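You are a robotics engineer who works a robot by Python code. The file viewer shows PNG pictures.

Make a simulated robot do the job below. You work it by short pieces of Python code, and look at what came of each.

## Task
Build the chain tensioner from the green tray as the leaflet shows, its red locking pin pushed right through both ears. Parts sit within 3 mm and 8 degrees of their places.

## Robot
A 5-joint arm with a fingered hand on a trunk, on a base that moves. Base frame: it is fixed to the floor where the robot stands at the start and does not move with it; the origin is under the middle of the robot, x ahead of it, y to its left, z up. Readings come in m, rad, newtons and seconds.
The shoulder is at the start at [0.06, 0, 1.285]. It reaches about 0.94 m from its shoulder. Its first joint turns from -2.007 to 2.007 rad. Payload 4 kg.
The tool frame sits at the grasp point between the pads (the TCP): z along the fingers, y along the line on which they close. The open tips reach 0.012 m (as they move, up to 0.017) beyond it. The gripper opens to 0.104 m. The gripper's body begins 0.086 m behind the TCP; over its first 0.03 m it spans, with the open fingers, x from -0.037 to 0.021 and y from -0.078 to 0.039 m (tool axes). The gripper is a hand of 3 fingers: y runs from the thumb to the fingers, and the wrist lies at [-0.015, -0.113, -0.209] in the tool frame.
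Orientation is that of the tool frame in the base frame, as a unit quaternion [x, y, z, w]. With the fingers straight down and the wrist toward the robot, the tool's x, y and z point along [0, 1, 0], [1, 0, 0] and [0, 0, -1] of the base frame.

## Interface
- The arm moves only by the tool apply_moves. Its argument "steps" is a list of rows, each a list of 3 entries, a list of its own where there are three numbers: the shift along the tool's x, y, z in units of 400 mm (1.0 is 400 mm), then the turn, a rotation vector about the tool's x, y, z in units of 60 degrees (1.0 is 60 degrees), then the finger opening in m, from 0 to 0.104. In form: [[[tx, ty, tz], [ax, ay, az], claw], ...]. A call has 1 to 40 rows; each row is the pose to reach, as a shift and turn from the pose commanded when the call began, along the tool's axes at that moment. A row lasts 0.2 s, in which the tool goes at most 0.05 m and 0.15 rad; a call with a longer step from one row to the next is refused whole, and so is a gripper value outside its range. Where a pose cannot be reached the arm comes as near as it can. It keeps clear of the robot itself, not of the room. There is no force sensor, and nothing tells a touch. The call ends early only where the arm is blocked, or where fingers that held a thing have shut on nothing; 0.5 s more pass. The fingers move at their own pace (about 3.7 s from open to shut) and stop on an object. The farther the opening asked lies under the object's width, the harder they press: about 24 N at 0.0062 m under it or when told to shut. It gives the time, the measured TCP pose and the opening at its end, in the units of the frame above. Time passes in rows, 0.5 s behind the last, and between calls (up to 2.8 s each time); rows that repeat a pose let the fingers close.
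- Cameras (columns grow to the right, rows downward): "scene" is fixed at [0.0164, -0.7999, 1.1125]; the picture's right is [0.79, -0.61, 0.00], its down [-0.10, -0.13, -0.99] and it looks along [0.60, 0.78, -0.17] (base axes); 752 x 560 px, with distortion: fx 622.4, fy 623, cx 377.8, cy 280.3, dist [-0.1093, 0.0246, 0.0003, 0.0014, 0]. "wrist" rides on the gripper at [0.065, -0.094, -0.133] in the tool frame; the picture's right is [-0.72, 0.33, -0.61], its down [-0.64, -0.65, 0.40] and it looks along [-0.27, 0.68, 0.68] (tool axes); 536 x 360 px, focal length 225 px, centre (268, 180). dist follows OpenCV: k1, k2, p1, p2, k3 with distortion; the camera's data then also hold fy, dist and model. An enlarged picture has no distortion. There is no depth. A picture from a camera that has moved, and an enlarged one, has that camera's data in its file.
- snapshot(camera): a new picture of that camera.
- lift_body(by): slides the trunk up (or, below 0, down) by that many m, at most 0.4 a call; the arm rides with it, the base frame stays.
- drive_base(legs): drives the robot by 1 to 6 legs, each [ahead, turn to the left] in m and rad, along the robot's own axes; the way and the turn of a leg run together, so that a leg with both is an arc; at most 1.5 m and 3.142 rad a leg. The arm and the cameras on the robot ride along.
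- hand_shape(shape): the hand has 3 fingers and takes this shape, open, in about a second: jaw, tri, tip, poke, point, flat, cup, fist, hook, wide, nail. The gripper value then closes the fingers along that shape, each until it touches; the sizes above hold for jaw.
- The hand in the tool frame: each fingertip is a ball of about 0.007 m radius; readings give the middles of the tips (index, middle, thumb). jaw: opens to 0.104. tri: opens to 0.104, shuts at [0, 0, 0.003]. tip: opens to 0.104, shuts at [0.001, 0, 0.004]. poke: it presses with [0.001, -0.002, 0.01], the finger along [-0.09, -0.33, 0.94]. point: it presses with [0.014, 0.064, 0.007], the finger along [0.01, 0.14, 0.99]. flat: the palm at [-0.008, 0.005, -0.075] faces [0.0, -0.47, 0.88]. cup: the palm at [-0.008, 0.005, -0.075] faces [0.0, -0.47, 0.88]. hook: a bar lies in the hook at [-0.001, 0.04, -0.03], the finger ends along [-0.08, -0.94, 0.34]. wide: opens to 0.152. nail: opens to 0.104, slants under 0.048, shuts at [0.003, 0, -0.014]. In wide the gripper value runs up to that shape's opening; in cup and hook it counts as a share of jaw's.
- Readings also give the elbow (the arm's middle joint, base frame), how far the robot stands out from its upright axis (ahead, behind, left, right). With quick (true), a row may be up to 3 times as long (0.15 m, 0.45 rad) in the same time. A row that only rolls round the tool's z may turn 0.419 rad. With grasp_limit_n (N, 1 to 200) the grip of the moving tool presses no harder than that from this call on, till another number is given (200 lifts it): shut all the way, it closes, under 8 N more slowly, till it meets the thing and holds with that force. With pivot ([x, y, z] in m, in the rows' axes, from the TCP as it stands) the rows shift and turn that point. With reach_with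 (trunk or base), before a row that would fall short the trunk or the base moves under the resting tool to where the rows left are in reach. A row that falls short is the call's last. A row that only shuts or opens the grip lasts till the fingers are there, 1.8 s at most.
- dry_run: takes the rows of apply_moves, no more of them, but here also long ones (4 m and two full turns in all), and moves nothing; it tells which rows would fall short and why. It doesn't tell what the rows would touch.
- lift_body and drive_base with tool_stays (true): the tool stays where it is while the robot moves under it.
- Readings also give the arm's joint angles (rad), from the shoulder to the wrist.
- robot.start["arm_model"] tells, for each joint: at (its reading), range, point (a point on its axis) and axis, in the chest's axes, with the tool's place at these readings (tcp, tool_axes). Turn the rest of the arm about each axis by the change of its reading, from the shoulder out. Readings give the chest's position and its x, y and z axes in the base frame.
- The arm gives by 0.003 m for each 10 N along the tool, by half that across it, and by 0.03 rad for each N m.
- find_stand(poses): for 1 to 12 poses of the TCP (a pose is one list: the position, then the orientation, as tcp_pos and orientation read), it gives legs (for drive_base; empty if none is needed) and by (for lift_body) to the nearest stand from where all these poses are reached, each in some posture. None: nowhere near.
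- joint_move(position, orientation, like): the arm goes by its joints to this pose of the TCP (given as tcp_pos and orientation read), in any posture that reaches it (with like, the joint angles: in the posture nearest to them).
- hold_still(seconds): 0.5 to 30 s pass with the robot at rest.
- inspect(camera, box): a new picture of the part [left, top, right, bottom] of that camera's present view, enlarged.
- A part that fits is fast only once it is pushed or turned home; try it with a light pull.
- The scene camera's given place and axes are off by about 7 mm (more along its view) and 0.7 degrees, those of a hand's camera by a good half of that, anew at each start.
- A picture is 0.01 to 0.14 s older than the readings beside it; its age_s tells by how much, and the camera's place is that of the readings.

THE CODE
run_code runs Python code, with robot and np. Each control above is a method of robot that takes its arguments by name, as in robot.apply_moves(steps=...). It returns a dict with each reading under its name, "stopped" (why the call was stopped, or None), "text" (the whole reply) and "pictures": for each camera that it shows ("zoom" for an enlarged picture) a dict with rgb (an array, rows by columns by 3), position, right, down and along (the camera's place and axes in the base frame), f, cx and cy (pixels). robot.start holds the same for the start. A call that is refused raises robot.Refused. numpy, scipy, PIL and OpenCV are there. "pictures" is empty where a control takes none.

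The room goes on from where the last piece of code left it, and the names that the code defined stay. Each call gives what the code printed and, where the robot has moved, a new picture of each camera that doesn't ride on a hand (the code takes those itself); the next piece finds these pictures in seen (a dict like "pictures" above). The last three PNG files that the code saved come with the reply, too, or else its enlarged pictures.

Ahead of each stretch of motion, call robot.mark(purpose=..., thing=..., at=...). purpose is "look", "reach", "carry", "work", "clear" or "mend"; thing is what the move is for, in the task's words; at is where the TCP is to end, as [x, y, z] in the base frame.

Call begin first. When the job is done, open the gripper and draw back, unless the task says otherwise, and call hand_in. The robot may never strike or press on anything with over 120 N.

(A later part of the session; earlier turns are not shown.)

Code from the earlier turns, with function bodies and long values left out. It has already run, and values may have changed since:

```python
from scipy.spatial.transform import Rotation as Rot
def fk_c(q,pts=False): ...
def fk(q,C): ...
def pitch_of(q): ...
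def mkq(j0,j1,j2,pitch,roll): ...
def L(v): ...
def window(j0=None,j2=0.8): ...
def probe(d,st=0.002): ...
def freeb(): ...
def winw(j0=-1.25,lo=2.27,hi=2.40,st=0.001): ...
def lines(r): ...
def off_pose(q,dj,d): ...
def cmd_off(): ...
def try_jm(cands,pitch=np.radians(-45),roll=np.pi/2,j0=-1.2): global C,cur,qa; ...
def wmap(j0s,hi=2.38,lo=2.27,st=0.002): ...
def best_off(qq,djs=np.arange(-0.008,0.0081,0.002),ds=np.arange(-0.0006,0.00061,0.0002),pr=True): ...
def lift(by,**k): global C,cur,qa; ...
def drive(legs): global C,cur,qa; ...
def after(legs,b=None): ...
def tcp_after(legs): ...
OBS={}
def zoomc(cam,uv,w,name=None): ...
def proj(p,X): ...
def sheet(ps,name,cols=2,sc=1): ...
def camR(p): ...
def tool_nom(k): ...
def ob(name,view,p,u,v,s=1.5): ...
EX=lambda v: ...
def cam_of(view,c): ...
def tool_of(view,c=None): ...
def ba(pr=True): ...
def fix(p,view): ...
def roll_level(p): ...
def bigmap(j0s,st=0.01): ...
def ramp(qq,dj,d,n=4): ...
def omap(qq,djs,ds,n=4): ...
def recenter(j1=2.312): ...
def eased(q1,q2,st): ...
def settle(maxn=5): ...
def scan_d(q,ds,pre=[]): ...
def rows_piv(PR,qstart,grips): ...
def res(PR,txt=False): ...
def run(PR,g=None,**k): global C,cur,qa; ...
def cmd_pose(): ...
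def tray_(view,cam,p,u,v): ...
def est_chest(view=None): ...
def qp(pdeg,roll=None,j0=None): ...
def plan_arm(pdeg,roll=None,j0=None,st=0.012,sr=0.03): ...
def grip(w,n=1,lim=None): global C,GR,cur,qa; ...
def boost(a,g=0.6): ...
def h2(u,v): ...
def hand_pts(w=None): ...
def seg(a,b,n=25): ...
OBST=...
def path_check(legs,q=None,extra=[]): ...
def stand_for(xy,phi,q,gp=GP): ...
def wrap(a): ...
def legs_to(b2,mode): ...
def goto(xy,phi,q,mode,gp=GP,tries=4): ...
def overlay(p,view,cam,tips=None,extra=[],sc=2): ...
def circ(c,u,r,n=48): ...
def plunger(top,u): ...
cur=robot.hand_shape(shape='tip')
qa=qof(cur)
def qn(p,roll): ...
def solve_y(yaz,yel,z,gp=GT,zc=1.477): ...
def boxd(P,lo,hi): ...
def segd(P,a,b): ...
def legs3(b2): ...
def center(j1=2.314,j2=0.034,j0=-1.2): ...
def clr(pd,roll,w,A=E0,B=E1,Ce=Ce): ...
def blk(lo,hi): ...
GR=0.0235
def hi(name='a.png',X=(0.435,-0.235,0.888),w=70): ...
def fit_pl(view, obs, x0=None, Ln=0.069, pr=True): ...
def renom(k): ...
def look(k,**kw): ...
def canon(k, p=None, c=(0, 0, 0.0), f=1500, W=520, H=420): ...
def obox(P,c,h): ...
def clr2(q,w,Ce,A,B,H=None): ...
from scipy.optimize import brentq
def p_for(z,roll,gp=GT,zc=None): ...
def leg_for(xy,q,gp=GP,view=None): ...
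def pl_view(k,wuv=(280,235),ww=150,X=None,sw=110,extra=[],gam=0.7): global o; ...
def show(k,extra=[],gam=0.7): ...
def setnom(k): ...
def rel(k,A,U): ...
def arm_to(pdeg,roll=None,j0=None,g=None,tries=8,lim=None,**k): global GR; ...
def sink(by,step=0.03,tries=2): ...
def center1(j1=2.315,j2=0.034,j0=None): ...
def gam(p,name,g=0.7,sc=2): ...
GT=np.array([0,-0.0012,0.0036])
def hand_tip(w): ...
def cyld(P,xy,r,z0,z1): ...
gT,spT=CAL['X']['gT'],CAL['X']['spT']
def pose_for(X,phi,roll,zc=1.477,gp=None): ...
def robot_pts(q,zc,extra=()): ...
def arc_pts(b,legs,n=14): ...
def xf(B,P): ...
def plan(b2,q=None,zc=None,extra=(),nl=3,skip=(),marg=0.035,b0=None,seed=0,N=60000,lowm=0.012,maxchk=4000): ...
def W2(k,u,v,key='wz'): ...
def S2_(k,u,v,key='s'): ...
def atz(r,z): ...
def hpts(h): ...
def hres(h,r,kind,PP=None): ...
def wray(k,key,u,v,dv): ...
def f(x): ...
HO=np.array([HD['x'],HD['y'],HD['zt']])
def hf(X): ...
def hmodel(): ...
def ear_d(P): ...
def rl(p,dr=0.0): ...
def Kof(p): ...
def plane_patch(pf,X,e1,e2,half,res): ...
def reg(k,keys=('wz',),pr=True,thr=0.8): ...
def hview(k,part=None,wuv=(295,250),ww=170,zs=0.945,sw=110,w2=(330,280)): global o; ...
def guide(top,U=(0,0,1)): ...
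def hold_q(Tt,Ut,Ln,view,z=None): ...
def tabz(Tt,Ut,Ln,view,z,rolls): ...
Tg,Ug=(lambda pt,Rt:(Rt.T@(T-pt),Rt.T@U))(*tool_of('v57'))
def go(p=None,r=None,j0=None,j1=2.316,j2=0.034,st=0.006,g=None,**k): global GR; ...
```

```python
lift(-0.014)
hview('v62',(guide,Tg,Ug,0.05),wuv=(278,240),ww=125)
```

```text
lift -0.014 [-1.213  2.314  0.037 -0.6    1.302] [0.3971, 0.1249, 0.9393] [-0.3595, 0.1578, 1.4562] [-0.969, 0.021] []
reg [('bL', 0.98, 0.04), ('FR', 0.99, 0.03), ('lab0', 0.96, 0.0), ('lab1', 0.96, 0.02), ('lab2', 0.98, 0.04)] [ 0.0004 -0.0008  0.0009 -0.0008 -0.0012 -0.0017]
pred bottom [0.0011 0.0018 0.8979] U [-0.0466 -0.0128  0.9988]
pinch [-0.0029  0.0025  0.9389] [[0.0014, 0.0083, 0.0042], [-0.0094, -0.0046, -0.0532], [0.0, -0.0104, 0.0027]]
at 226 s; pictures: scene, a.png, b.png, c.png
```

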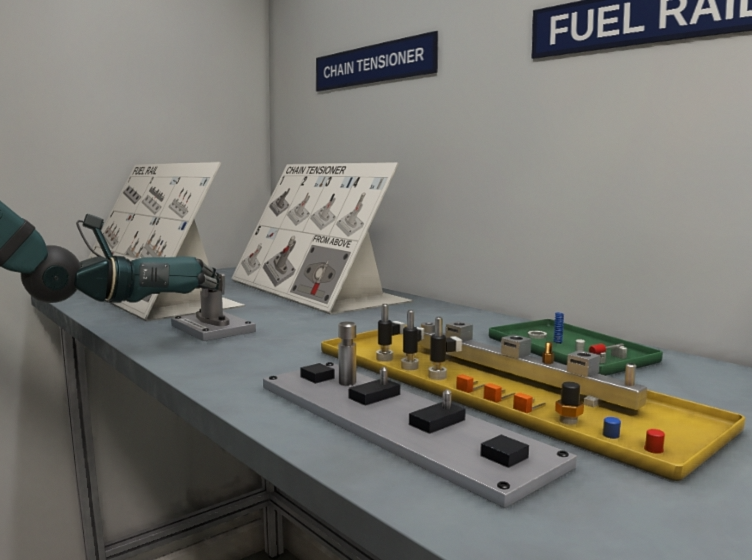

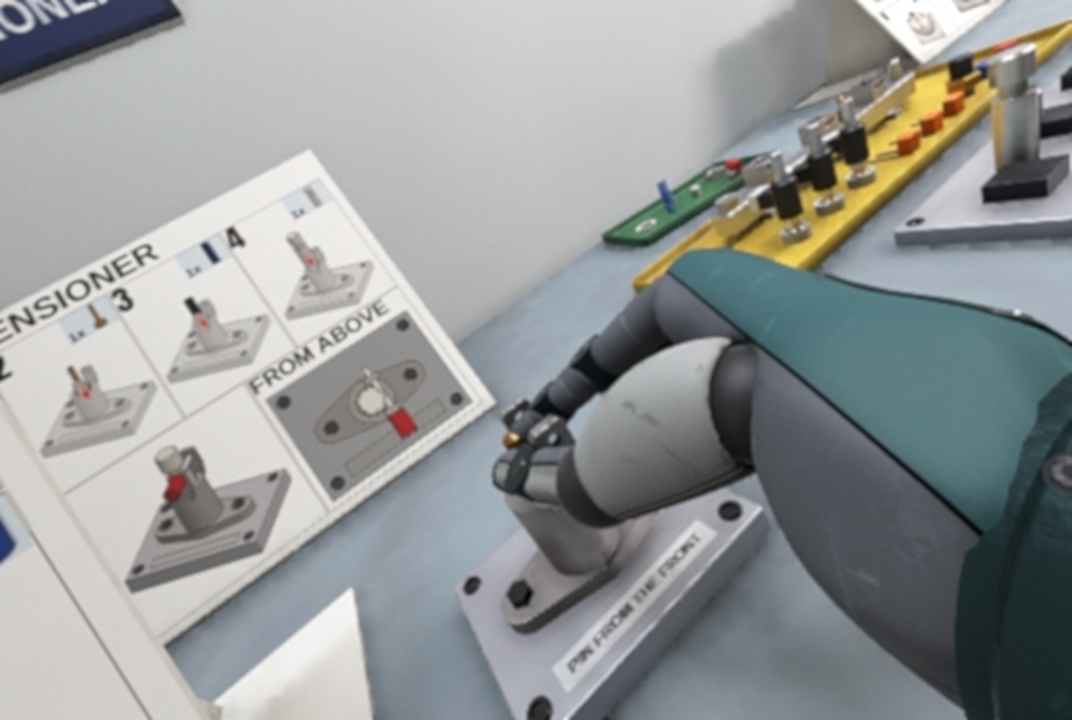

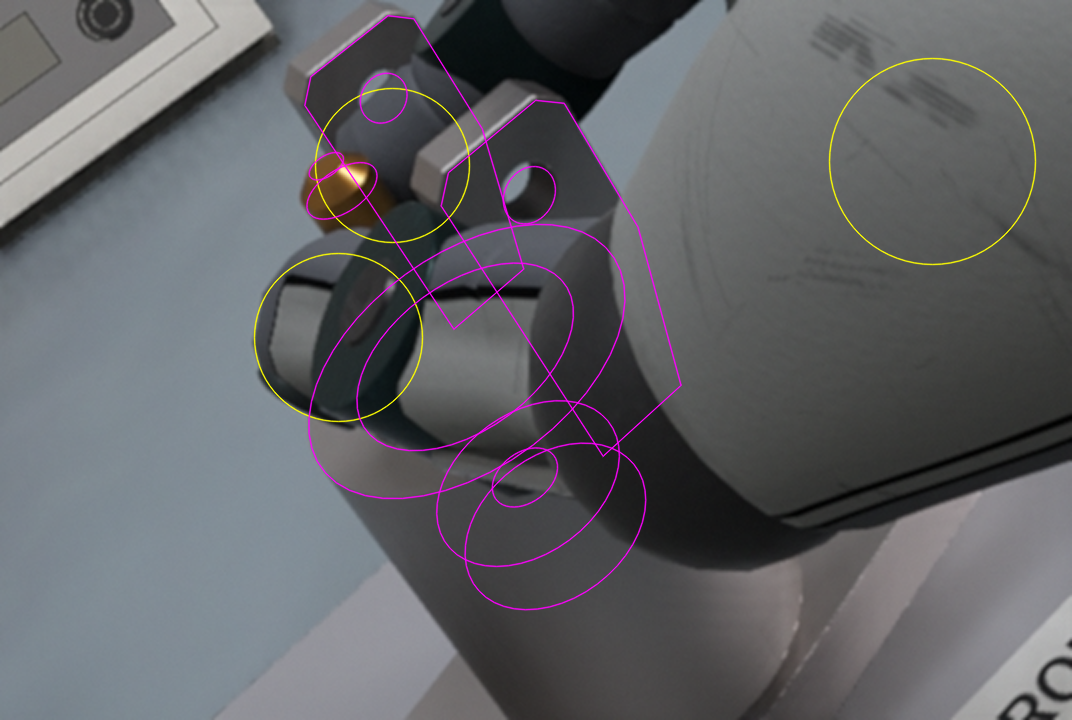

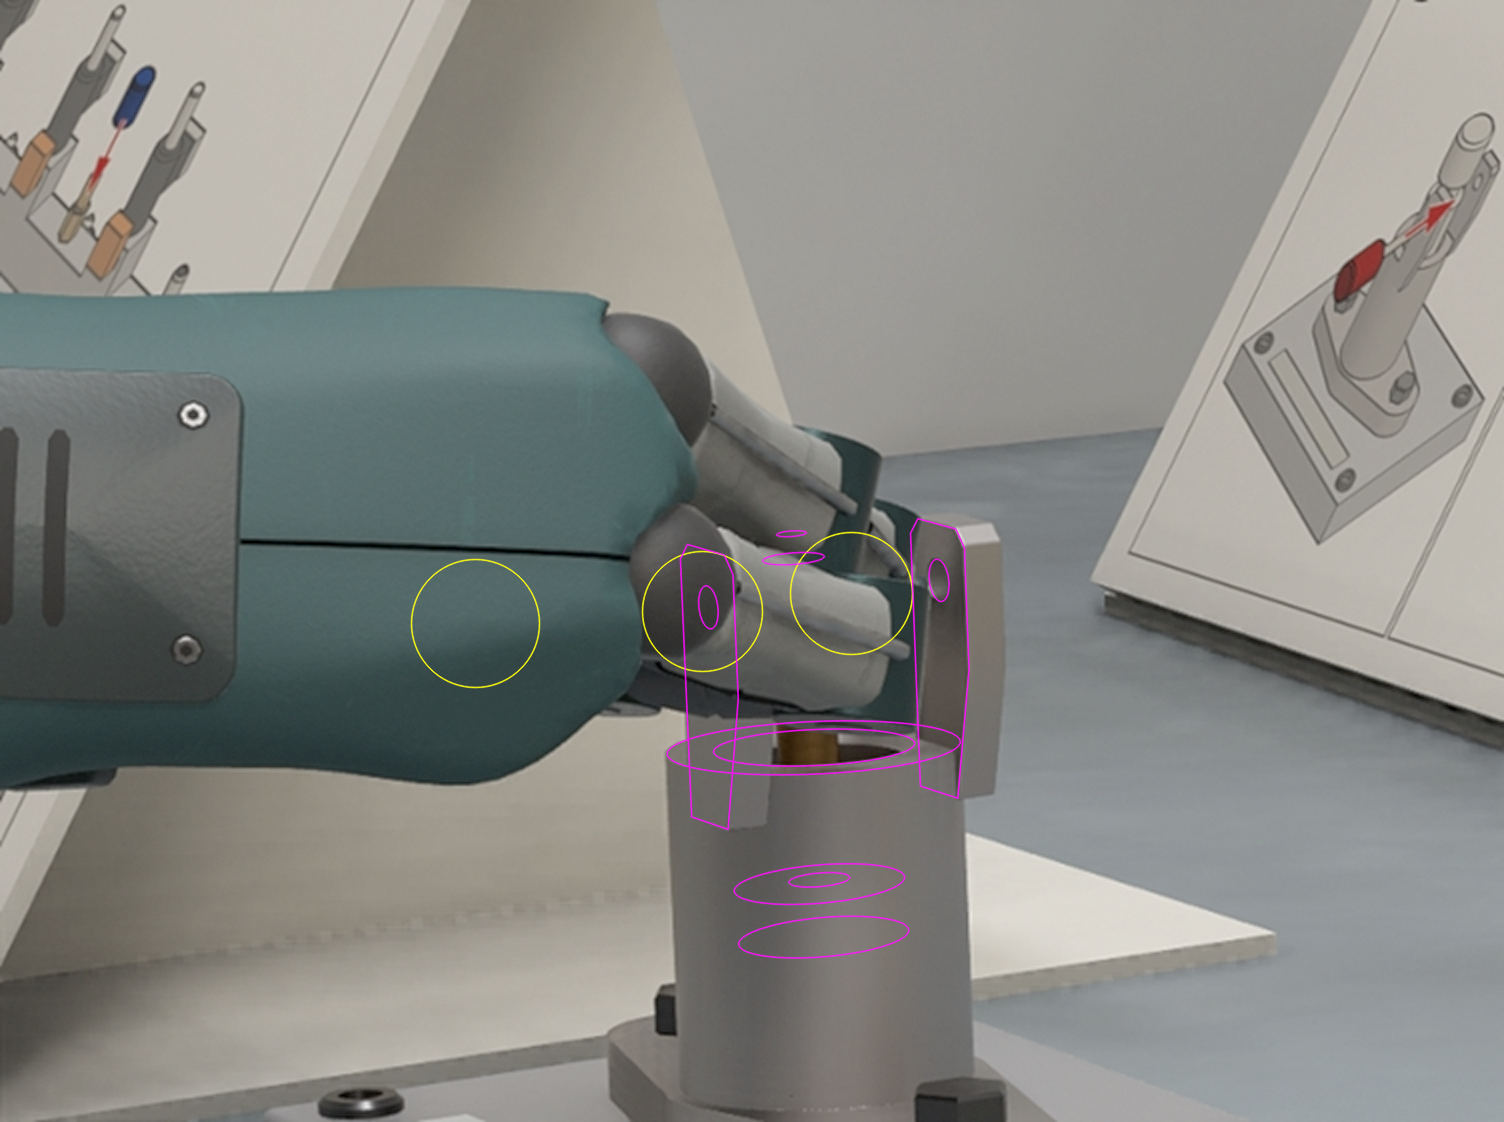

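```python
robot.mark(purpose='clear',thing='brass guide',at=[0.397,0.125,0.99])
grip(0.013)
hview('v63',None,wuv=(278,240),ww=125)
```

```text
grip 0.0104 [[0.0, 0.0113, 0.0039], [-0.0094, -0.0046, -0.0532], [-0.0004, -0.0145, 0.0023]] [-1.213  2.314  0.038 -0.602  1.302] [0.3957, 0.1256, 0.9399] [] 227.5
reg [('bL', 0.98, 0.02), ('FR', 0.99, 0.05), ('lab0', 0.98, 0.03), ('lab1', 0.94, 0.02), ('lab2', 0.97, 0.01)] [ 0.0001 -0.001   0.0005 -0.0011 -0.0011 -0.0014]
pinch [-0.004   0.0027  0.9391] [[0.0, 0.0113, 0.0039], [-0.0094, -0.0046, -0.0532], [-0.0004, -0.0145, 0.0023]]
at 228 s; pictures: scene, a.png, b.png, c.png
```

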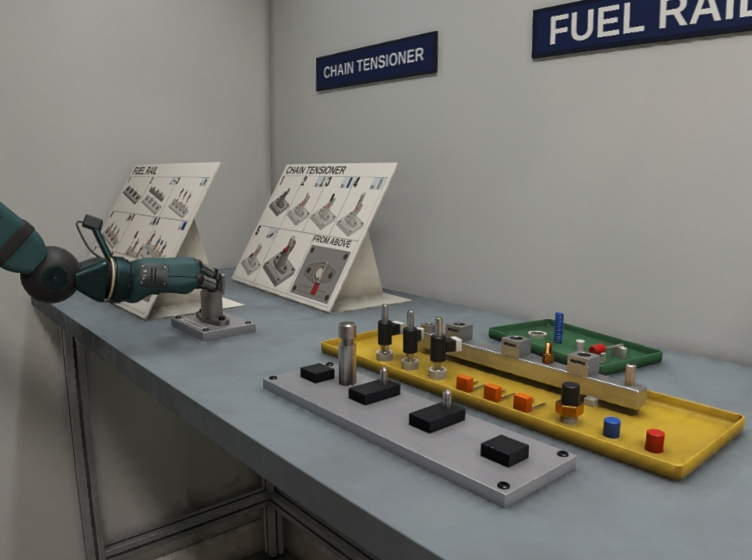

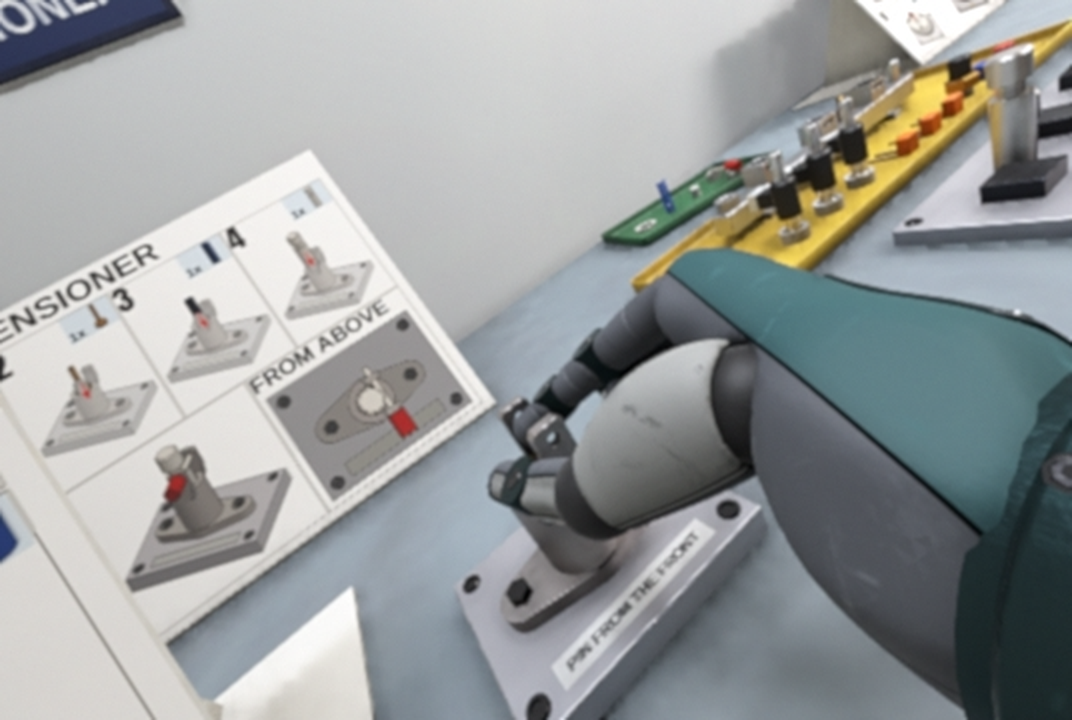

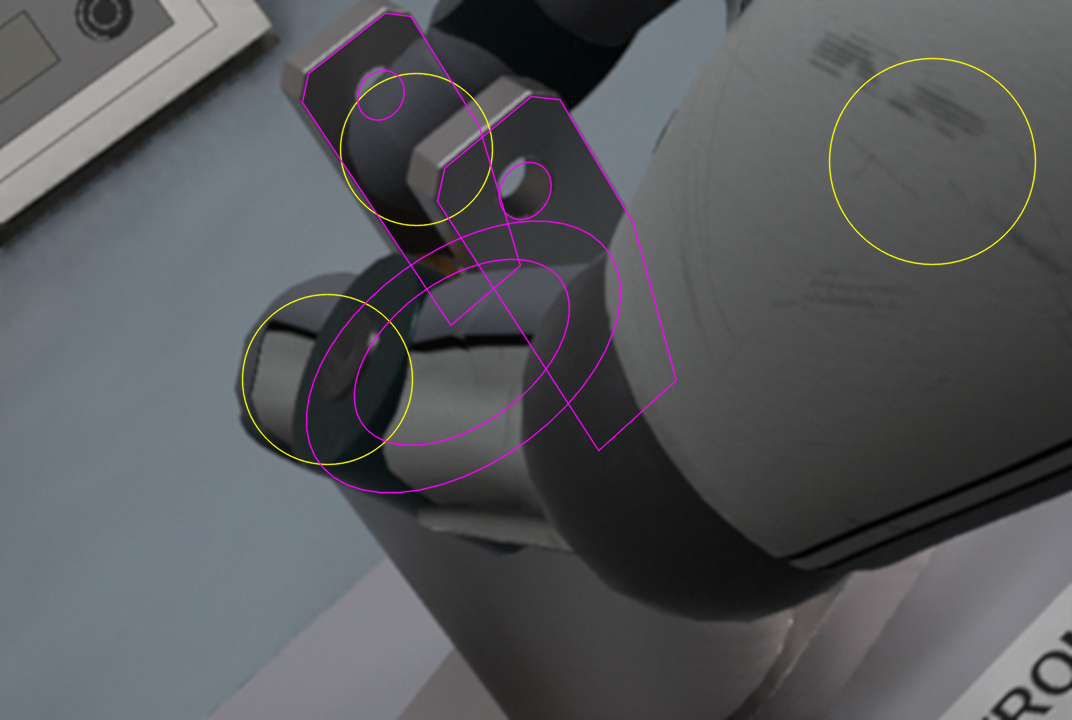

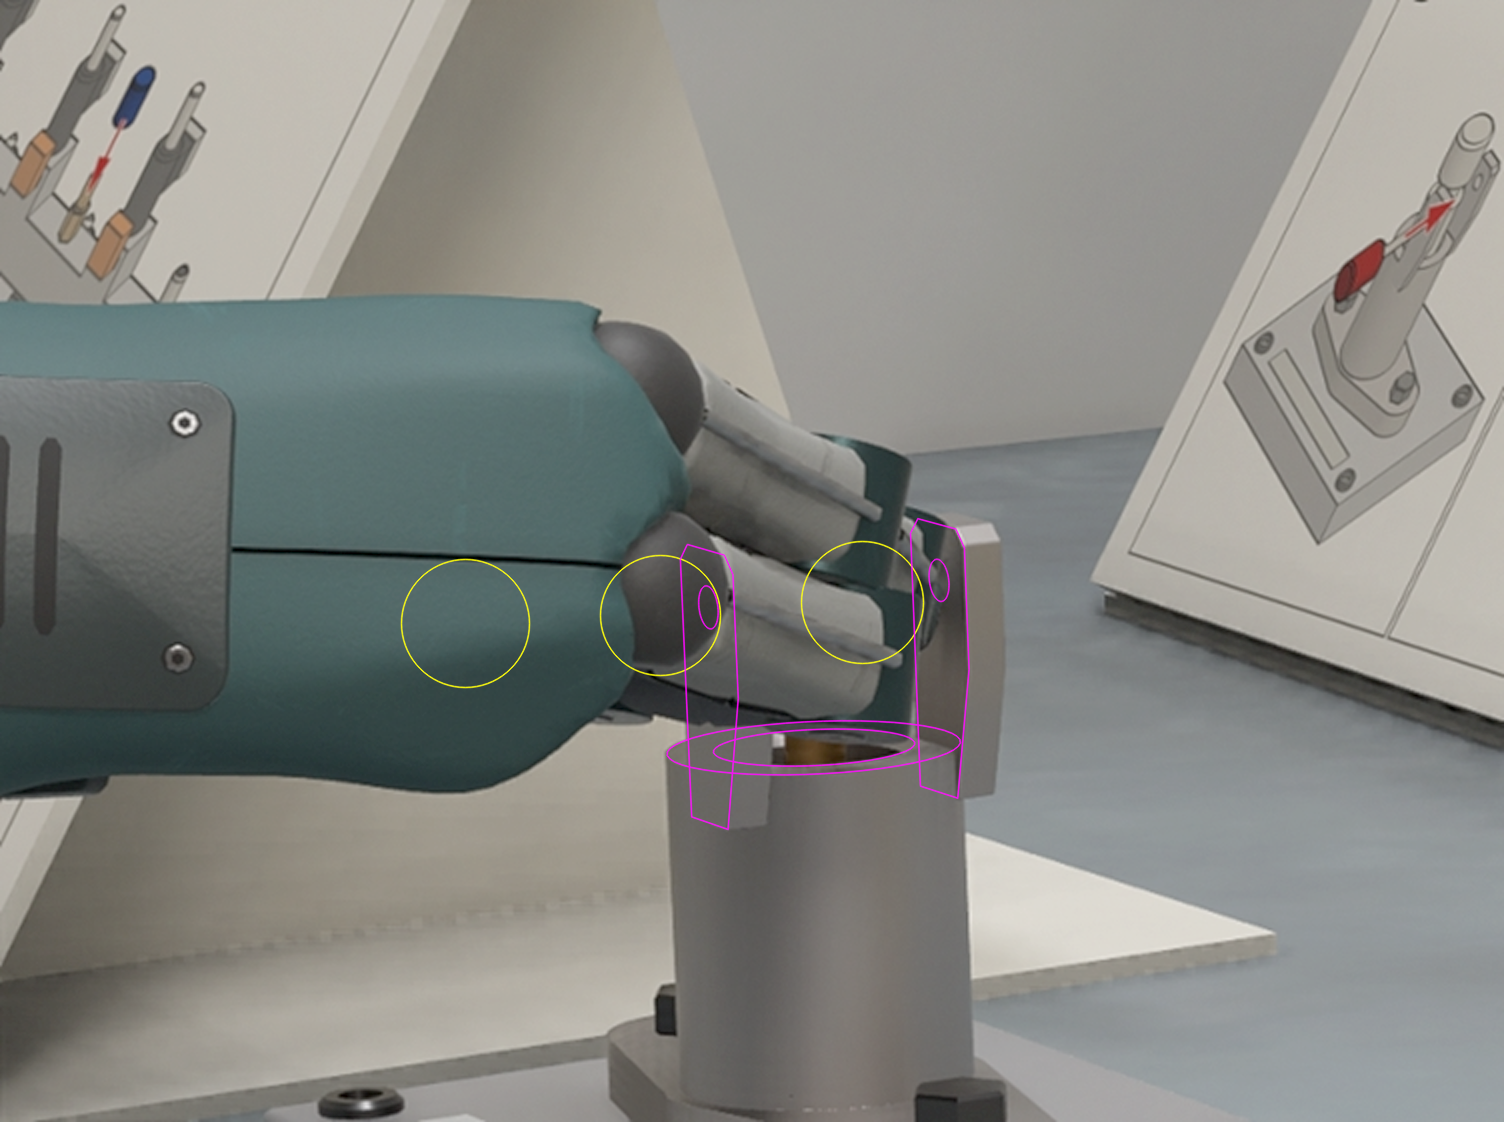

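```python
lift(0.021)
arm_to(6.0,1.25,g=0.03)
hview('v64',None,wuv=(290,255),ww=125,zs=0.925)
show('v64',guide([HO[0],HO[1],0.932])[:2])
```

```text
lift 0.021 [-1.213  2.318  0.033 -0.6    1.302] [0.3954, 0.1256, 0.9381] [-0.3595, 0.1598, 1.4559] [-0.969, 0.021] ['stopped: the arm was blocked; the commanded pose is now the measured one']
  rows 7 ok dj -0.002..0.007 bad 0 want -0.0035 use 0.0010 d 0.00003
[-1.21   2.334  0.019 -0.651  1.264] pitch 7.5 [0.3905, 0.1221, 0.9453] 0.0262 []
  rows 3 ok dj -0.003..0.012 bad 0 want -0.0123 use 0.0000 d 0.00020
[-1.211  2.316  0.033 -0.686  1.244] pitch 5.3 [0.398, 0.1245, 0.9577] 0.0307 []
  rows 2 ok dj -0.008..0.010 bad 0 want -0.0015 use -0.0015 d 0.00003
[-1.213  2.307  0.051 -0.682  1.253] pitch 6.0 [0.3977, 0.1275, 0.9548] 0.0284 []
reg [('bL', 0.99, 0.09), ('FR', 0.99, 0.01), ('RL', 1.0, 0.07), ('lab0', 0.99, 0.01), ('lab1', 0.98, 0.01), ('lab2', 0.99, 0.02)] [ 0.0006 -0.0015  0.0004 -0.0007 -0.0015 -0.0014]
pinch [-0.001   0.0027  0.9547] [[0.0001, 0.0219, 0.0052], [-0.0094, -0.0042, -0.047], [-0.0006, -0.023, 0.0037]]
at 232 s; pictures: scene, a.png, b.png, c.png
```

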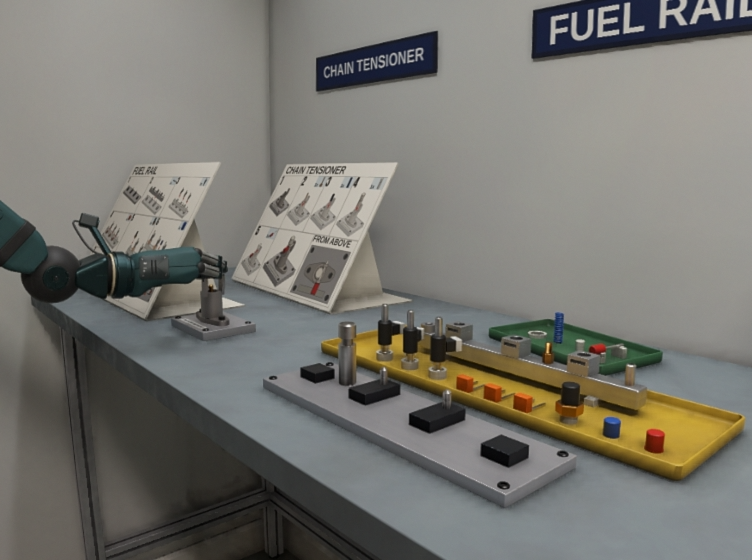

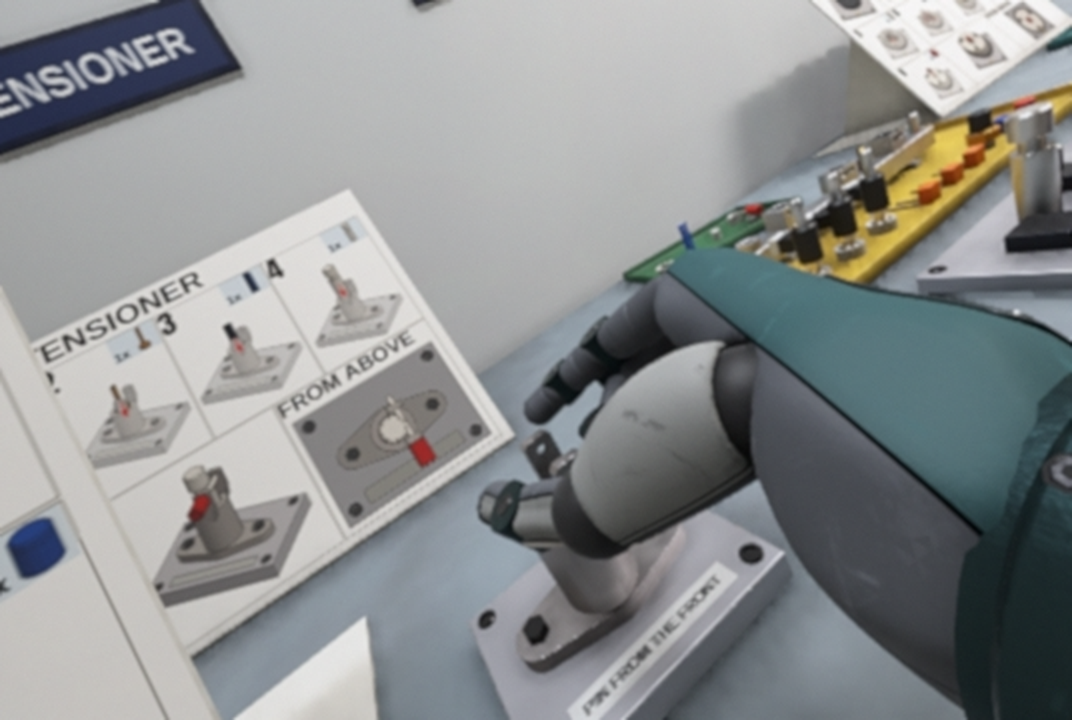

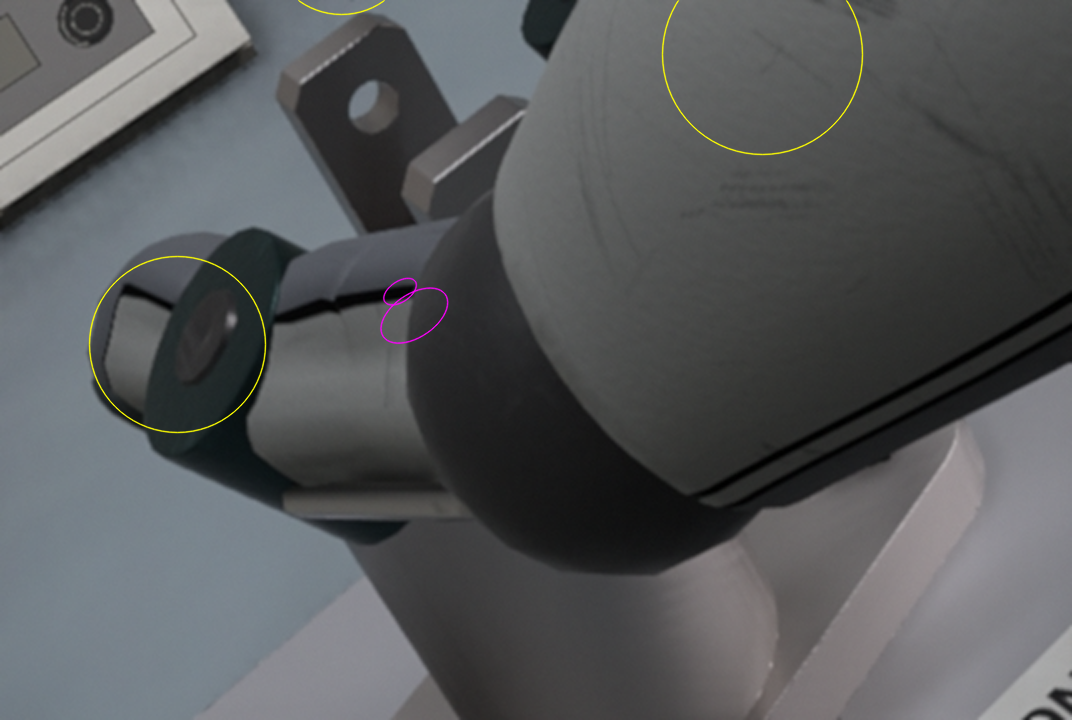

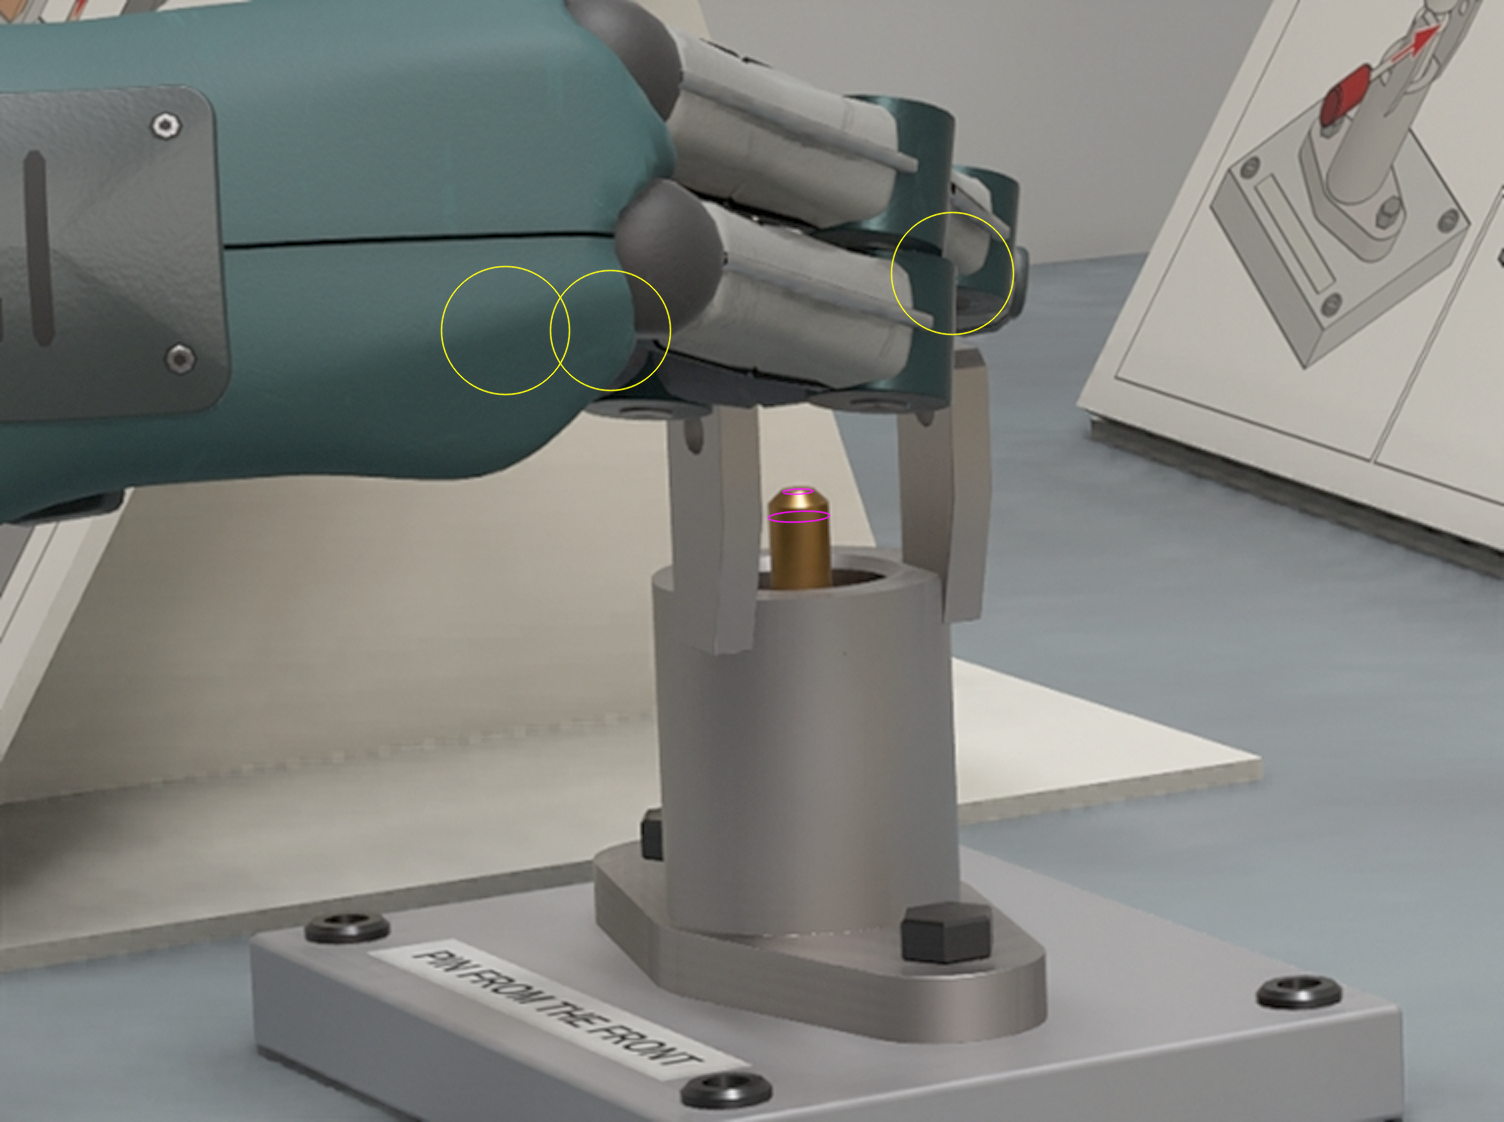

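```python
go(4.5,1.27,st=0.007)
if not cur['stopped']:lift(0.021)
print(hand_pts()[-6:].round(3));print(OBST['rail'].min(0),OBST['rail'].max(0),OBST['inj'].min(0),OBST['inj'].max(0))
Xs=spT-[0,0,0.008];Hh=hand_tip(0.03)
for phi in (-20,-25,-30,-33):
  for dz in (0.02,0.035,0.05,0.06):
    r=1.35
    for _ in range(3):q,b,Cc=pose_for(Xs,phi,r,1.477-dz);r=roll_level(pitch_of(q))-0.05
    pp,R=fk(q,Cc);P=pp+Hh[:,:3]@R.T
    m={k:round(float((np.linalg.norm(P[:,None]-OBST[k][None],axis=2)-Hh[:,3:]).min()),3) for k in('inj','rail','leafCT')}
    Rb=Rot.from_euler('z',b[2]).as_matrix()[:2,:2];K=b[:2]+np.array([[1,1],[1,-1],[-1,1],[-1,-1]])*0.075@Rb.T
    print(phi,dz,'p %.1f'%np.degrees(pitch_of(q)),b.round(3),m,'low %.3f'%(P[:,2]-Hh[:,3]).min(),'col %.3f'%(0.2426-0.0538*(K[:,1]-0.17)-K[:,0]).min())
pz=zoomc('scene',(470,335),260);gam(pz,'a.png')
```

```text
[-1.213  2.313  0.042 -0.705  1.272] pitch 4.5 [0.3985, 0.1261, 0.9609] 0.0284 []
lift 0.021 [-1.213  2.313  0.04  -0.703  1.272] [0.4001, 0.1257, 0.9827] [-0.3601, 0.1578, 1.4781] [-0.99, 0.0] []
[[-0.008  0.018 -0.092  0.026]
 [-0.01  -0.015 -0.108  0.027]
 [-0.012 -0.04  -0.122  0.027]
 [-0.015 -0.113 -0.209  0.04 ]
 [-0.015 -0.089 -0.177  0.038]
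 [-0.015 -0.071 -0.153  0.036]]
[ 0.605 -0.49   0.911] [ 0.62  -0.15   0.911] [ 0.518 -0.27   0.86 ] [ 0.523 -0.172  0.937]
-20 0.02 p 19.7 [ 0.072  0.01  -1.549] {'inj': 0.008, 'rail': 0.008, 'leafCT': 0.316} low 0.891 col 0.102
-20 0.035 p 16.4 [ 0.068  0.012 -1.549] {'inj': -0.006, 'rail': -0.003, 'leafCT': 0.314} low 0.891 col 0.106
-20 0.05 p 13.1 [ 0.064  0.013 -1.549] {'inj': -0.019, 'rail': -0.013, 'leafCT': 0.311} low 0.891 col 0.109
-20 0.06 p 10.9 [ 0.063  0.014 -1.549] {'inj': -0.023, 'rail': -0.019, 'leafCT': 0.31} low 0.889 col 0.111
-25 0.02 p 19.7 [ 0.098  0.07  -1.636] {'inj': 0.014, 'rail': 0.008, 'leafCT': 0.296} low 0.891 col 0.066
-25 0.035 p 16.4 [ 0.094  0.072 -1.636] {'inj': 0.002, 'rail': -0.003, 'leafCT': 0.294} low 0.891 col 0.070
-25 0.05 p 13.1 [ 0.091  0.074 -1.636] {'inj': -0.006, 'rail': -0.013, 'leafCT': 0.291} low 0.891 col 0.073
-25 0.06 p 10.9 [ 0.089  0.075 -1.636] {'inj': -0.008, 'rail': -0.02, 'leafCT': 0.29} low 0.889 col 0.075
-30 0.02 p 19.7 [ 0.13   0.127 -1.724] {'inj': 0.018, 'rail': 0.008, 'leafCT': 0.276} low 0.891 col 0.026
-30 0.035 p 16.4 [ 0.126  0.13  -1.724] {'inj': 0.004, 'rail': -0.003, 'leafCT': 0.273} low 0.891 col 0.030
-30 0.05 p 13.1 [ 0.123  0.132 -1.724] {'inj': -0.006, 'rail': -0.014, 'leafCT': 0.271} low 0.891 col 0.033
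-30 0.06 p 10.9 [ 0.121  0.133 -1.724] {'inj': -0.009, 'rail': -0.021, 'leafCT': 0.269} low 0.889 col 0.035
-33 0.02 p 19.7 [ 0.151  0.16  -1.776] {'inj': 0.019, 'rail': 0.008, 'leafCT': 0.264} low 0.891 col 0.000
-33 0.035 p 16.4 [ 0.147  0.163 -1.776] {'inj': 0.007, 'rail': -0.003, 'leafCT': 0.261} low 0.891 col 0.004
-33 0.05 p 13.1 [ 0.144  0.165 -1.776] {'inj': -0.002, 'rail': -0.014, 'leafCT': 0.258} low 0.891 col 0.007
-33 0.06 p 10.9 [ 0.143  0.166 -1.776] {'inj': -0.005, 'rail': -0.022, 'leafCT': 0.257} low 0.889 col 0.008
at 234 s; pictures: scene, a.png
```

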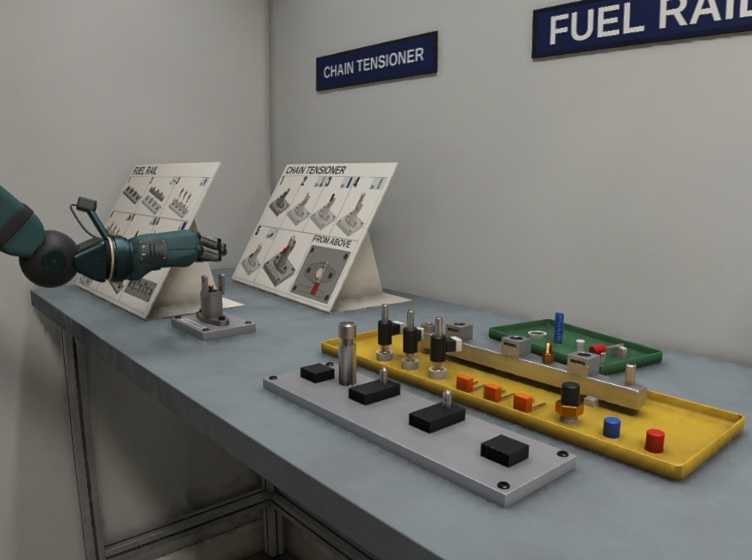

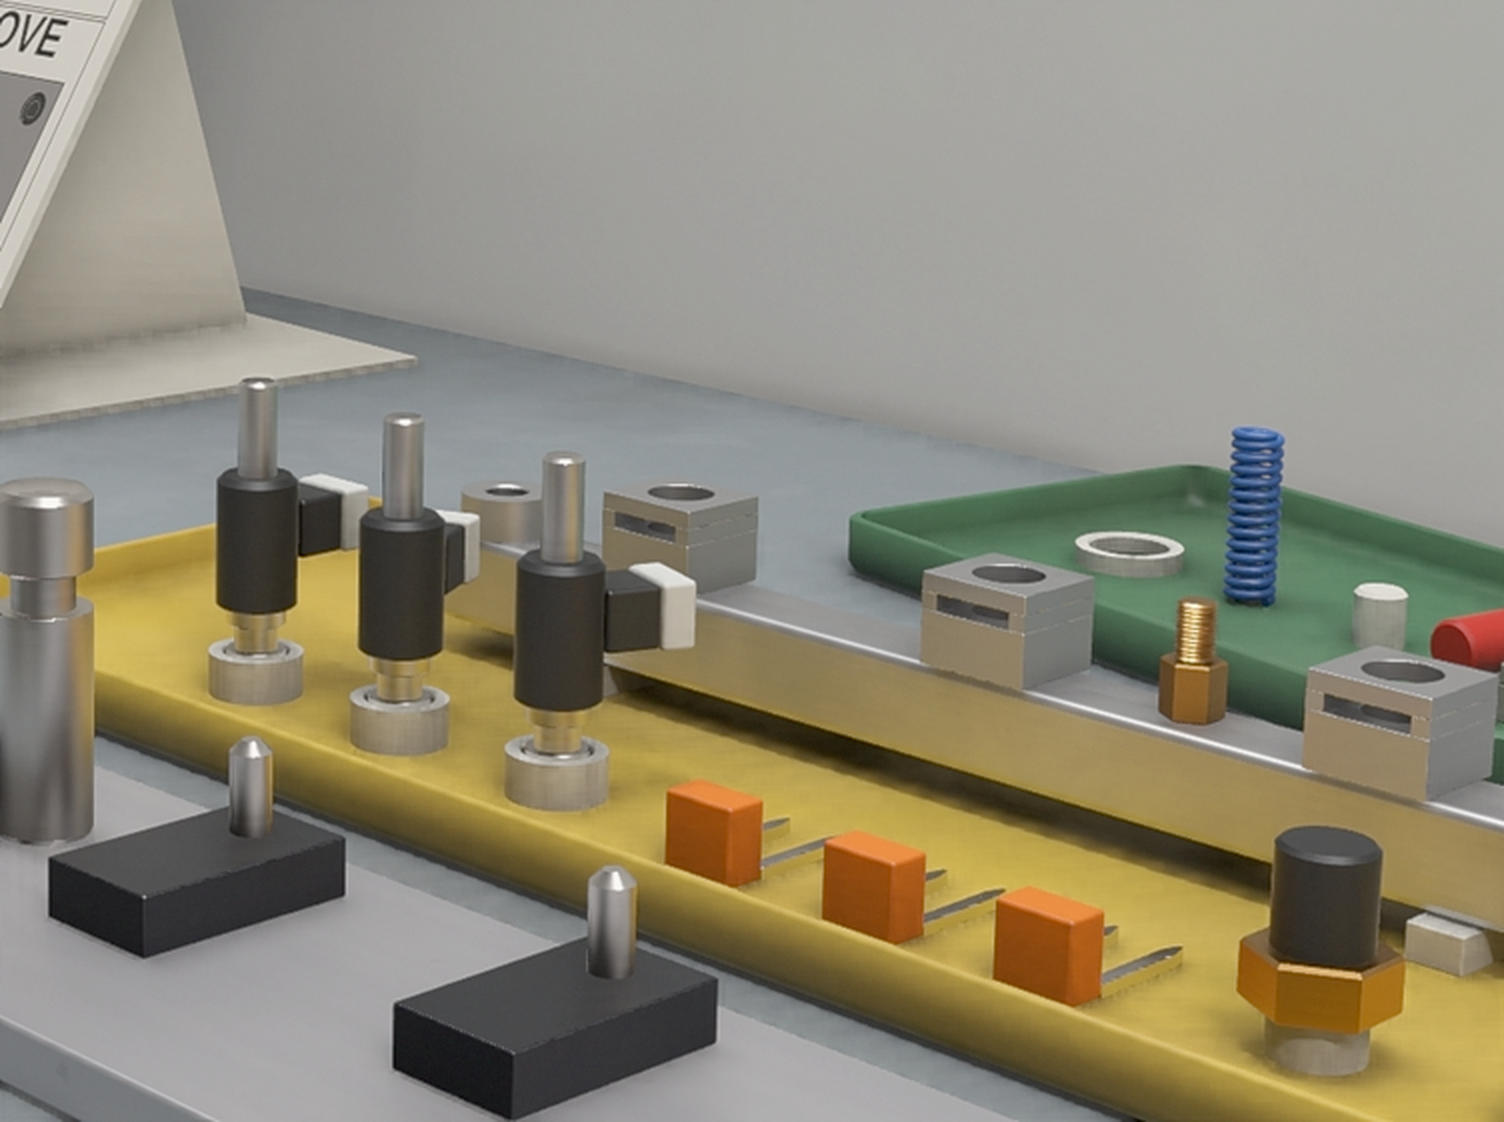

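```python
OBS['v64']['s3']=pz
def atx(r):
    oo,d=r;f=lambda t:(oo+d*t)[0]-(0.605+(-0.15-(oo+d*t)[1])*0.044);t=brentq(f,0.1,2);return oo+d*t
RP={n:atx(S2_('v64',u,v,'s3')) for n,(u,v) in dict(boss=(508,491),c1=(681,492),c2=(1009,573),valve=(1196,602),c3=(1403,670),rail=(830,632)).items()}
print(RP)
rl_=[]
for n in('c1','c2','c3'):rl_+=[RP[n]+[a,b,0] for a in np.linspace(-0.014,0.014,5) for b in np.linspace(-0.018,0.018,6)]
rl_+=[RP['valve']+[a,b,0] for a in(-.004,.004) for b in(-.004,.004)]+[RP['boss']+[a,b,0] for a in(-.01,0,.01) for b in(-.01,0,.01)]
rl_+=[[0.605+(-0.15-y)*0.044+a,y,RP['rail'][2]] for y in np.arange(-0.49,-0.13,0.007) for a in(-.012,0,.012)]
RAIL=np.array(rl_)
for phi in (5,10,15,20,25):
  for dz in (0.015,0.025,0.035):
    r=1.35
    for _ in range(3):q,b,Cc=pose_for(Xs,phi,r,1.477-dz);r=roll_level(pitch_of(q))-0.05
    pp,R=fk(q,Cc);P=pp+Hh[:,:3]@R.T
    m={k:round(float((np.linalg.norm(P[:,None]-O[None],axis=2)-Hh[:,3:]).min()),3) for k,O in dict(inj=OBST['inj'],rail=RAIL,pl=OBST['plunger']).items()}
    Rb=Rot.from_euler('z',b[2]).as_matrix()[:2,:2];K=b[:2]+np.array([[1,1],[1,-1],[-1,1],[-1,-1]])*0.075@Rb.T
    print(phi,dz,'p %.1f'%np.degrees(pitch_of(q)),b.round(3),m,'wrist',P[-3].round(3),'col %.3f'%(0.2426-0.0538*(K[:,1]-0.17)-K[:,0]).min())
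```

```text
{'boss': array([ 0.6055, -0.1617,  0.8975]), 'c1': array([ 0.608 , -0.2193,  0.9085]), 'c2': array([ 0.6122, -0.3144,  0.9093]), 'valve': array([ 0.6143, -0.3614,  0.9132]), 'c3': array([ 0.6164, -0.409 ,  0.9101]), 'rail': array([ 0.6101, -0.2658,  0.885 ])}
5 0.015 p 20.8 [ 0.025 -0.311 -1.113] {'inj': 0.035, 'rail': 0.013, 'pl': 0.12} wrist [ 0.553 -0.321  0.983] col 0.145
5 0.025 p 18.6 [ 0.022 -0.311 -1.113] {'inj': 0.028, 'rail': 0.006, 'pl': 0.115} wrist [ 0.55  -0.321  0.973] col 0.148
5 0.035 p 16.4 [ 0.019 -0.311 -1.113] {'inj': 0.022, 'rail': -0.002, 'pl': 0.111} wrist [ 0.547 -0.321  0.963] col 0.151
10 0.015 p 20.8 [ 0.032 -0.376 -1.025] {'inj': 0.051, 'rail': 0.013, 'pl': 0.135} wrist [ 0.559 -0.34   0.983] col 0.138
10 0.025 p 18.6 [ 0.029 -0.376 -1.025] {'inj': 0.046, 'rail': 0.006, 'pl': 0.13} wrist [ 0.556 -0.34   0.973] col 0.141
10 0.035 p 16.4 [ 0.026 -0.377 -1.025] {'inj': 0.041, 'rail': -0.002, 'pl': 0.127} wrist [ 0.553 -0.341  0.963] col 0.144
15 0.015 p 20.8 [ 0.045 -0.44  -0.938] {'inj': 0.069, 'rail': 0.013, 'pl': 0.152} wrist [ 0.567 -0.358  0.983] col 0.126
15 0.025 p 18.6 [ 0.042 -0.441 -0.938] {'inj': 0.064, 'rail': 0.006, 'pl': 0.148} wrist [ 0.564 -0.359  0.973] col 0.130
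15 0.035 p 16.4 [ 0.039 -0.441 -0.938] {'inj': 0.061, 'rail': -0.001, 'pl': 0.145} wrist [ 0.561 -0.359  0.963] col 0.132
20 0.015 p 20.8 [ 0.064 -0.502 -0.851] {'inj': 0.087, 'rail': 0.013, 'pl': 0.17} wrist [ 0.576 -0.375  0.983] col 0.110
20 0.025 p 18.6 [ 0.06  -0.503 -0.851] {'inj': 0.083, 'rail': 0.005, 'pl': 0.166} wrist [ 0.573 -0.377  0.973] col 0.113
20 0.035 p 16.4 [ 0.058 -0.504 -0.851] {'inj': 0.08, 'rail': -0.002, 'pl': 0.164} wrist [ 0.57  -0.377  0.963] col 0.116
25 0.015 p 20.8 [ 0.088 -0.563 -0.764] {'inj': 0.105, 'rail': 0.017, 'pl': 0.188} wrist [ 0.587 -0.392  0.983] col 0.088
25 0.025 p 18.6 [ 0.084 -0.565 -0.764] {'inj': 0.102, 'rail': 0.01, 'pl': 0.185} wrist [ 0.584 -0.393  0.973] col 0.092
25 0.035 p 16.4 [ 0.082 -0.566 -0.764] {'inj': 0.1, 'rail': 0.002, 'pl': 0.183} wrist [ 0.581 -0.395  0.963] col 0.094
at 234 s; pictures: none, as the robot has not moved
```

```python
OBST['rail']=RAIL
qs,bs,Cs=pose_for(Xs,5,1.23,1.477-0.015);print(np.degrees(pitch_of(qs)),bs,roll_level(pitch_of(qs)))
bs2=stand_for(Xs,5,mkq(qa[0],*qs[1:3],pitch_of(qs),1.23),GT)
def bestplan(b2,q,marg=0.06,nls=(2,3),seeds=(0,1,2),**k):
    out=[]
    for nl in nls:
        for sd in seeds[:1 if nl==2 else 9]:
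            lg=plan(b2,q,nl=nl,seed=sd,marg=marg,**k)
            if lg is not None:out.append(np.round(lg,4).tolist());path_check(lg,q,k.get('extra',[]))
    return out
LG=bestplan(bs2,qa,skip=('housing',));print(LG)
```

```text
20.76628400539396 [ 0.0253 -0.311  -1.1127] 1.280986020734921
none
cost 1.31 [[0.262, 0.373], [0.438, 0.128], [-0.087, -0.396]]
 tcp [[0.45, 0.13], [0.48, 0.15], [0.51, 0.17], [0.6, 0.09], [0.69, 0.02], [0.78, -0.05], [0.8, -0.12], [0.8, -0.2], [0.8, -0.28]]
{'leafFR': 0.074, 'leafCT': 0.058, 'inj': 0.025, 'rail': 0.047, 'housing': 0.021, 'wall': 0.077, 'plunger': 0.104, 'cam': 0.611, 'right': 0.239, 'lwall': 0.492} base-wall 0.122 column-edge 0.086 end [ 0.0283 -0.3095 -1.1257]
cost 1.31 [[0.245, 0.368], [0.452, 0.123], [-0.085, -0.385]]
 tcp [[0.45, 0.13], [0.48, 0.15], [0.5, 0.18], [0.59, 0.1], [0.69, 0.02], [0.78, -0.05], [0.8, -0.13], [0.8, -0.2], [0.8, -0.28]]
{'leafFR': 0.062, 'leafCT': 0.058, 'inj': 0.024, 'rail': 0.047, 'housing': 0.019, 'wall': 0.076, 'plunger': 0.103, 'cam': 0.611, 'right': 0.239, 'lwall': 0.482} base-wall 0.122 column-edge 0.087 end [ 0.0283 -0.3095 -1.1257]
cost 1.32 [[0.261, 0.373], [0.443, 0.122], [-0.091, -0.39]]
 tcp [[0.45, 0.13], [0.48, 0.15], [0.51, 0.17], [0.6, 0.09], [0.69, 0.02], [0.78, -0.06], [0.8, -0.13], [0.81, -0.2], [0.8, -0.28]]
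{'leafFR': 0.073, 'leafCT': 0.059, 'inj': 0.024, 'rail': 0.047, 'housing': 0.021, 'wall': 0.075, 'plunger': 0.103, 'cam': 0.611, 'right': 0.239, 'lwall': 0.491} base-wall 0.122 column-edge 0.084 end [ 0.0283 -0.3095 -1.1257]
[[[0.2621, 0.3732], [0.4378, 0.1277], [-0.0866, -0.3957]], [[0.2454, 0.3676], [0.4524, 0.1226], [-0.085, -0.385]], [[0.2608, 0.3733], [0.4433, 0.1225], [-0.091, -0.3905]]]
at 234 s; pictures: none, as the robot has not moved
```

```python
robot.mark(purpose='reach',thing='blue spring',at=L(Xs))
def spring(top,U=(0,0,1)):
    top=np.array(top);U=np.array(U,float);return [circ(top-U*h,U,r) for h,r in ((0.001,0.0066),(0.001,0.0043),(0.022,0.0066),(0.043,0.0066))]
drive(LG[0])
if not cur['stopped']:
    arm_to(16.0,1.23,j0=-1.208)
pl_view('v65',wuv=(280,245),X=spT,extra=spring(spT))
```

```text
drive [0.0264, -0.3091, -1.121] [-1.213  2.316  0.035 -0.702  1.271] [0.7848, -0.2569, 0.9826] [] dt 5.9
  rows 17 ok dj -0.001..0.008 bad 0 want -0.0025 use 0.0020 d -0.00003
[-1.211  2.307  0.051 -0.656  1.264] pitch 7.5 [0.7828, -0.2578, 0.9674] 0.0284 ["out of reach, approached as far as the arm can: row 6 (row 6: the arm would meet the robot's body; short by 0.004 m and 0.017 rad)"]
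  rows 13 ok dj -0.003..0.004 bad 0 want -0.0017 use 0.0000 d -0.00053
[-1.21   2.321  0.03  -0.501  1.227] pitch 16.0 [0.7745, -0.2614, 0.9323] 0.0284 []
idx [0.0001, 0.0219, 0.0052] [ 0.7931 -0.272   0.9329]
mid [-0.0094, -0.0042, -0.047] [ 0.7378 -0.2902  0.9435]
thumb [-0.0006, -0.023, 0.0037] [ 0.7597 -0.2422  0.9287]
at 244 s; pictures: scene, a.png, b.png, c.png
```

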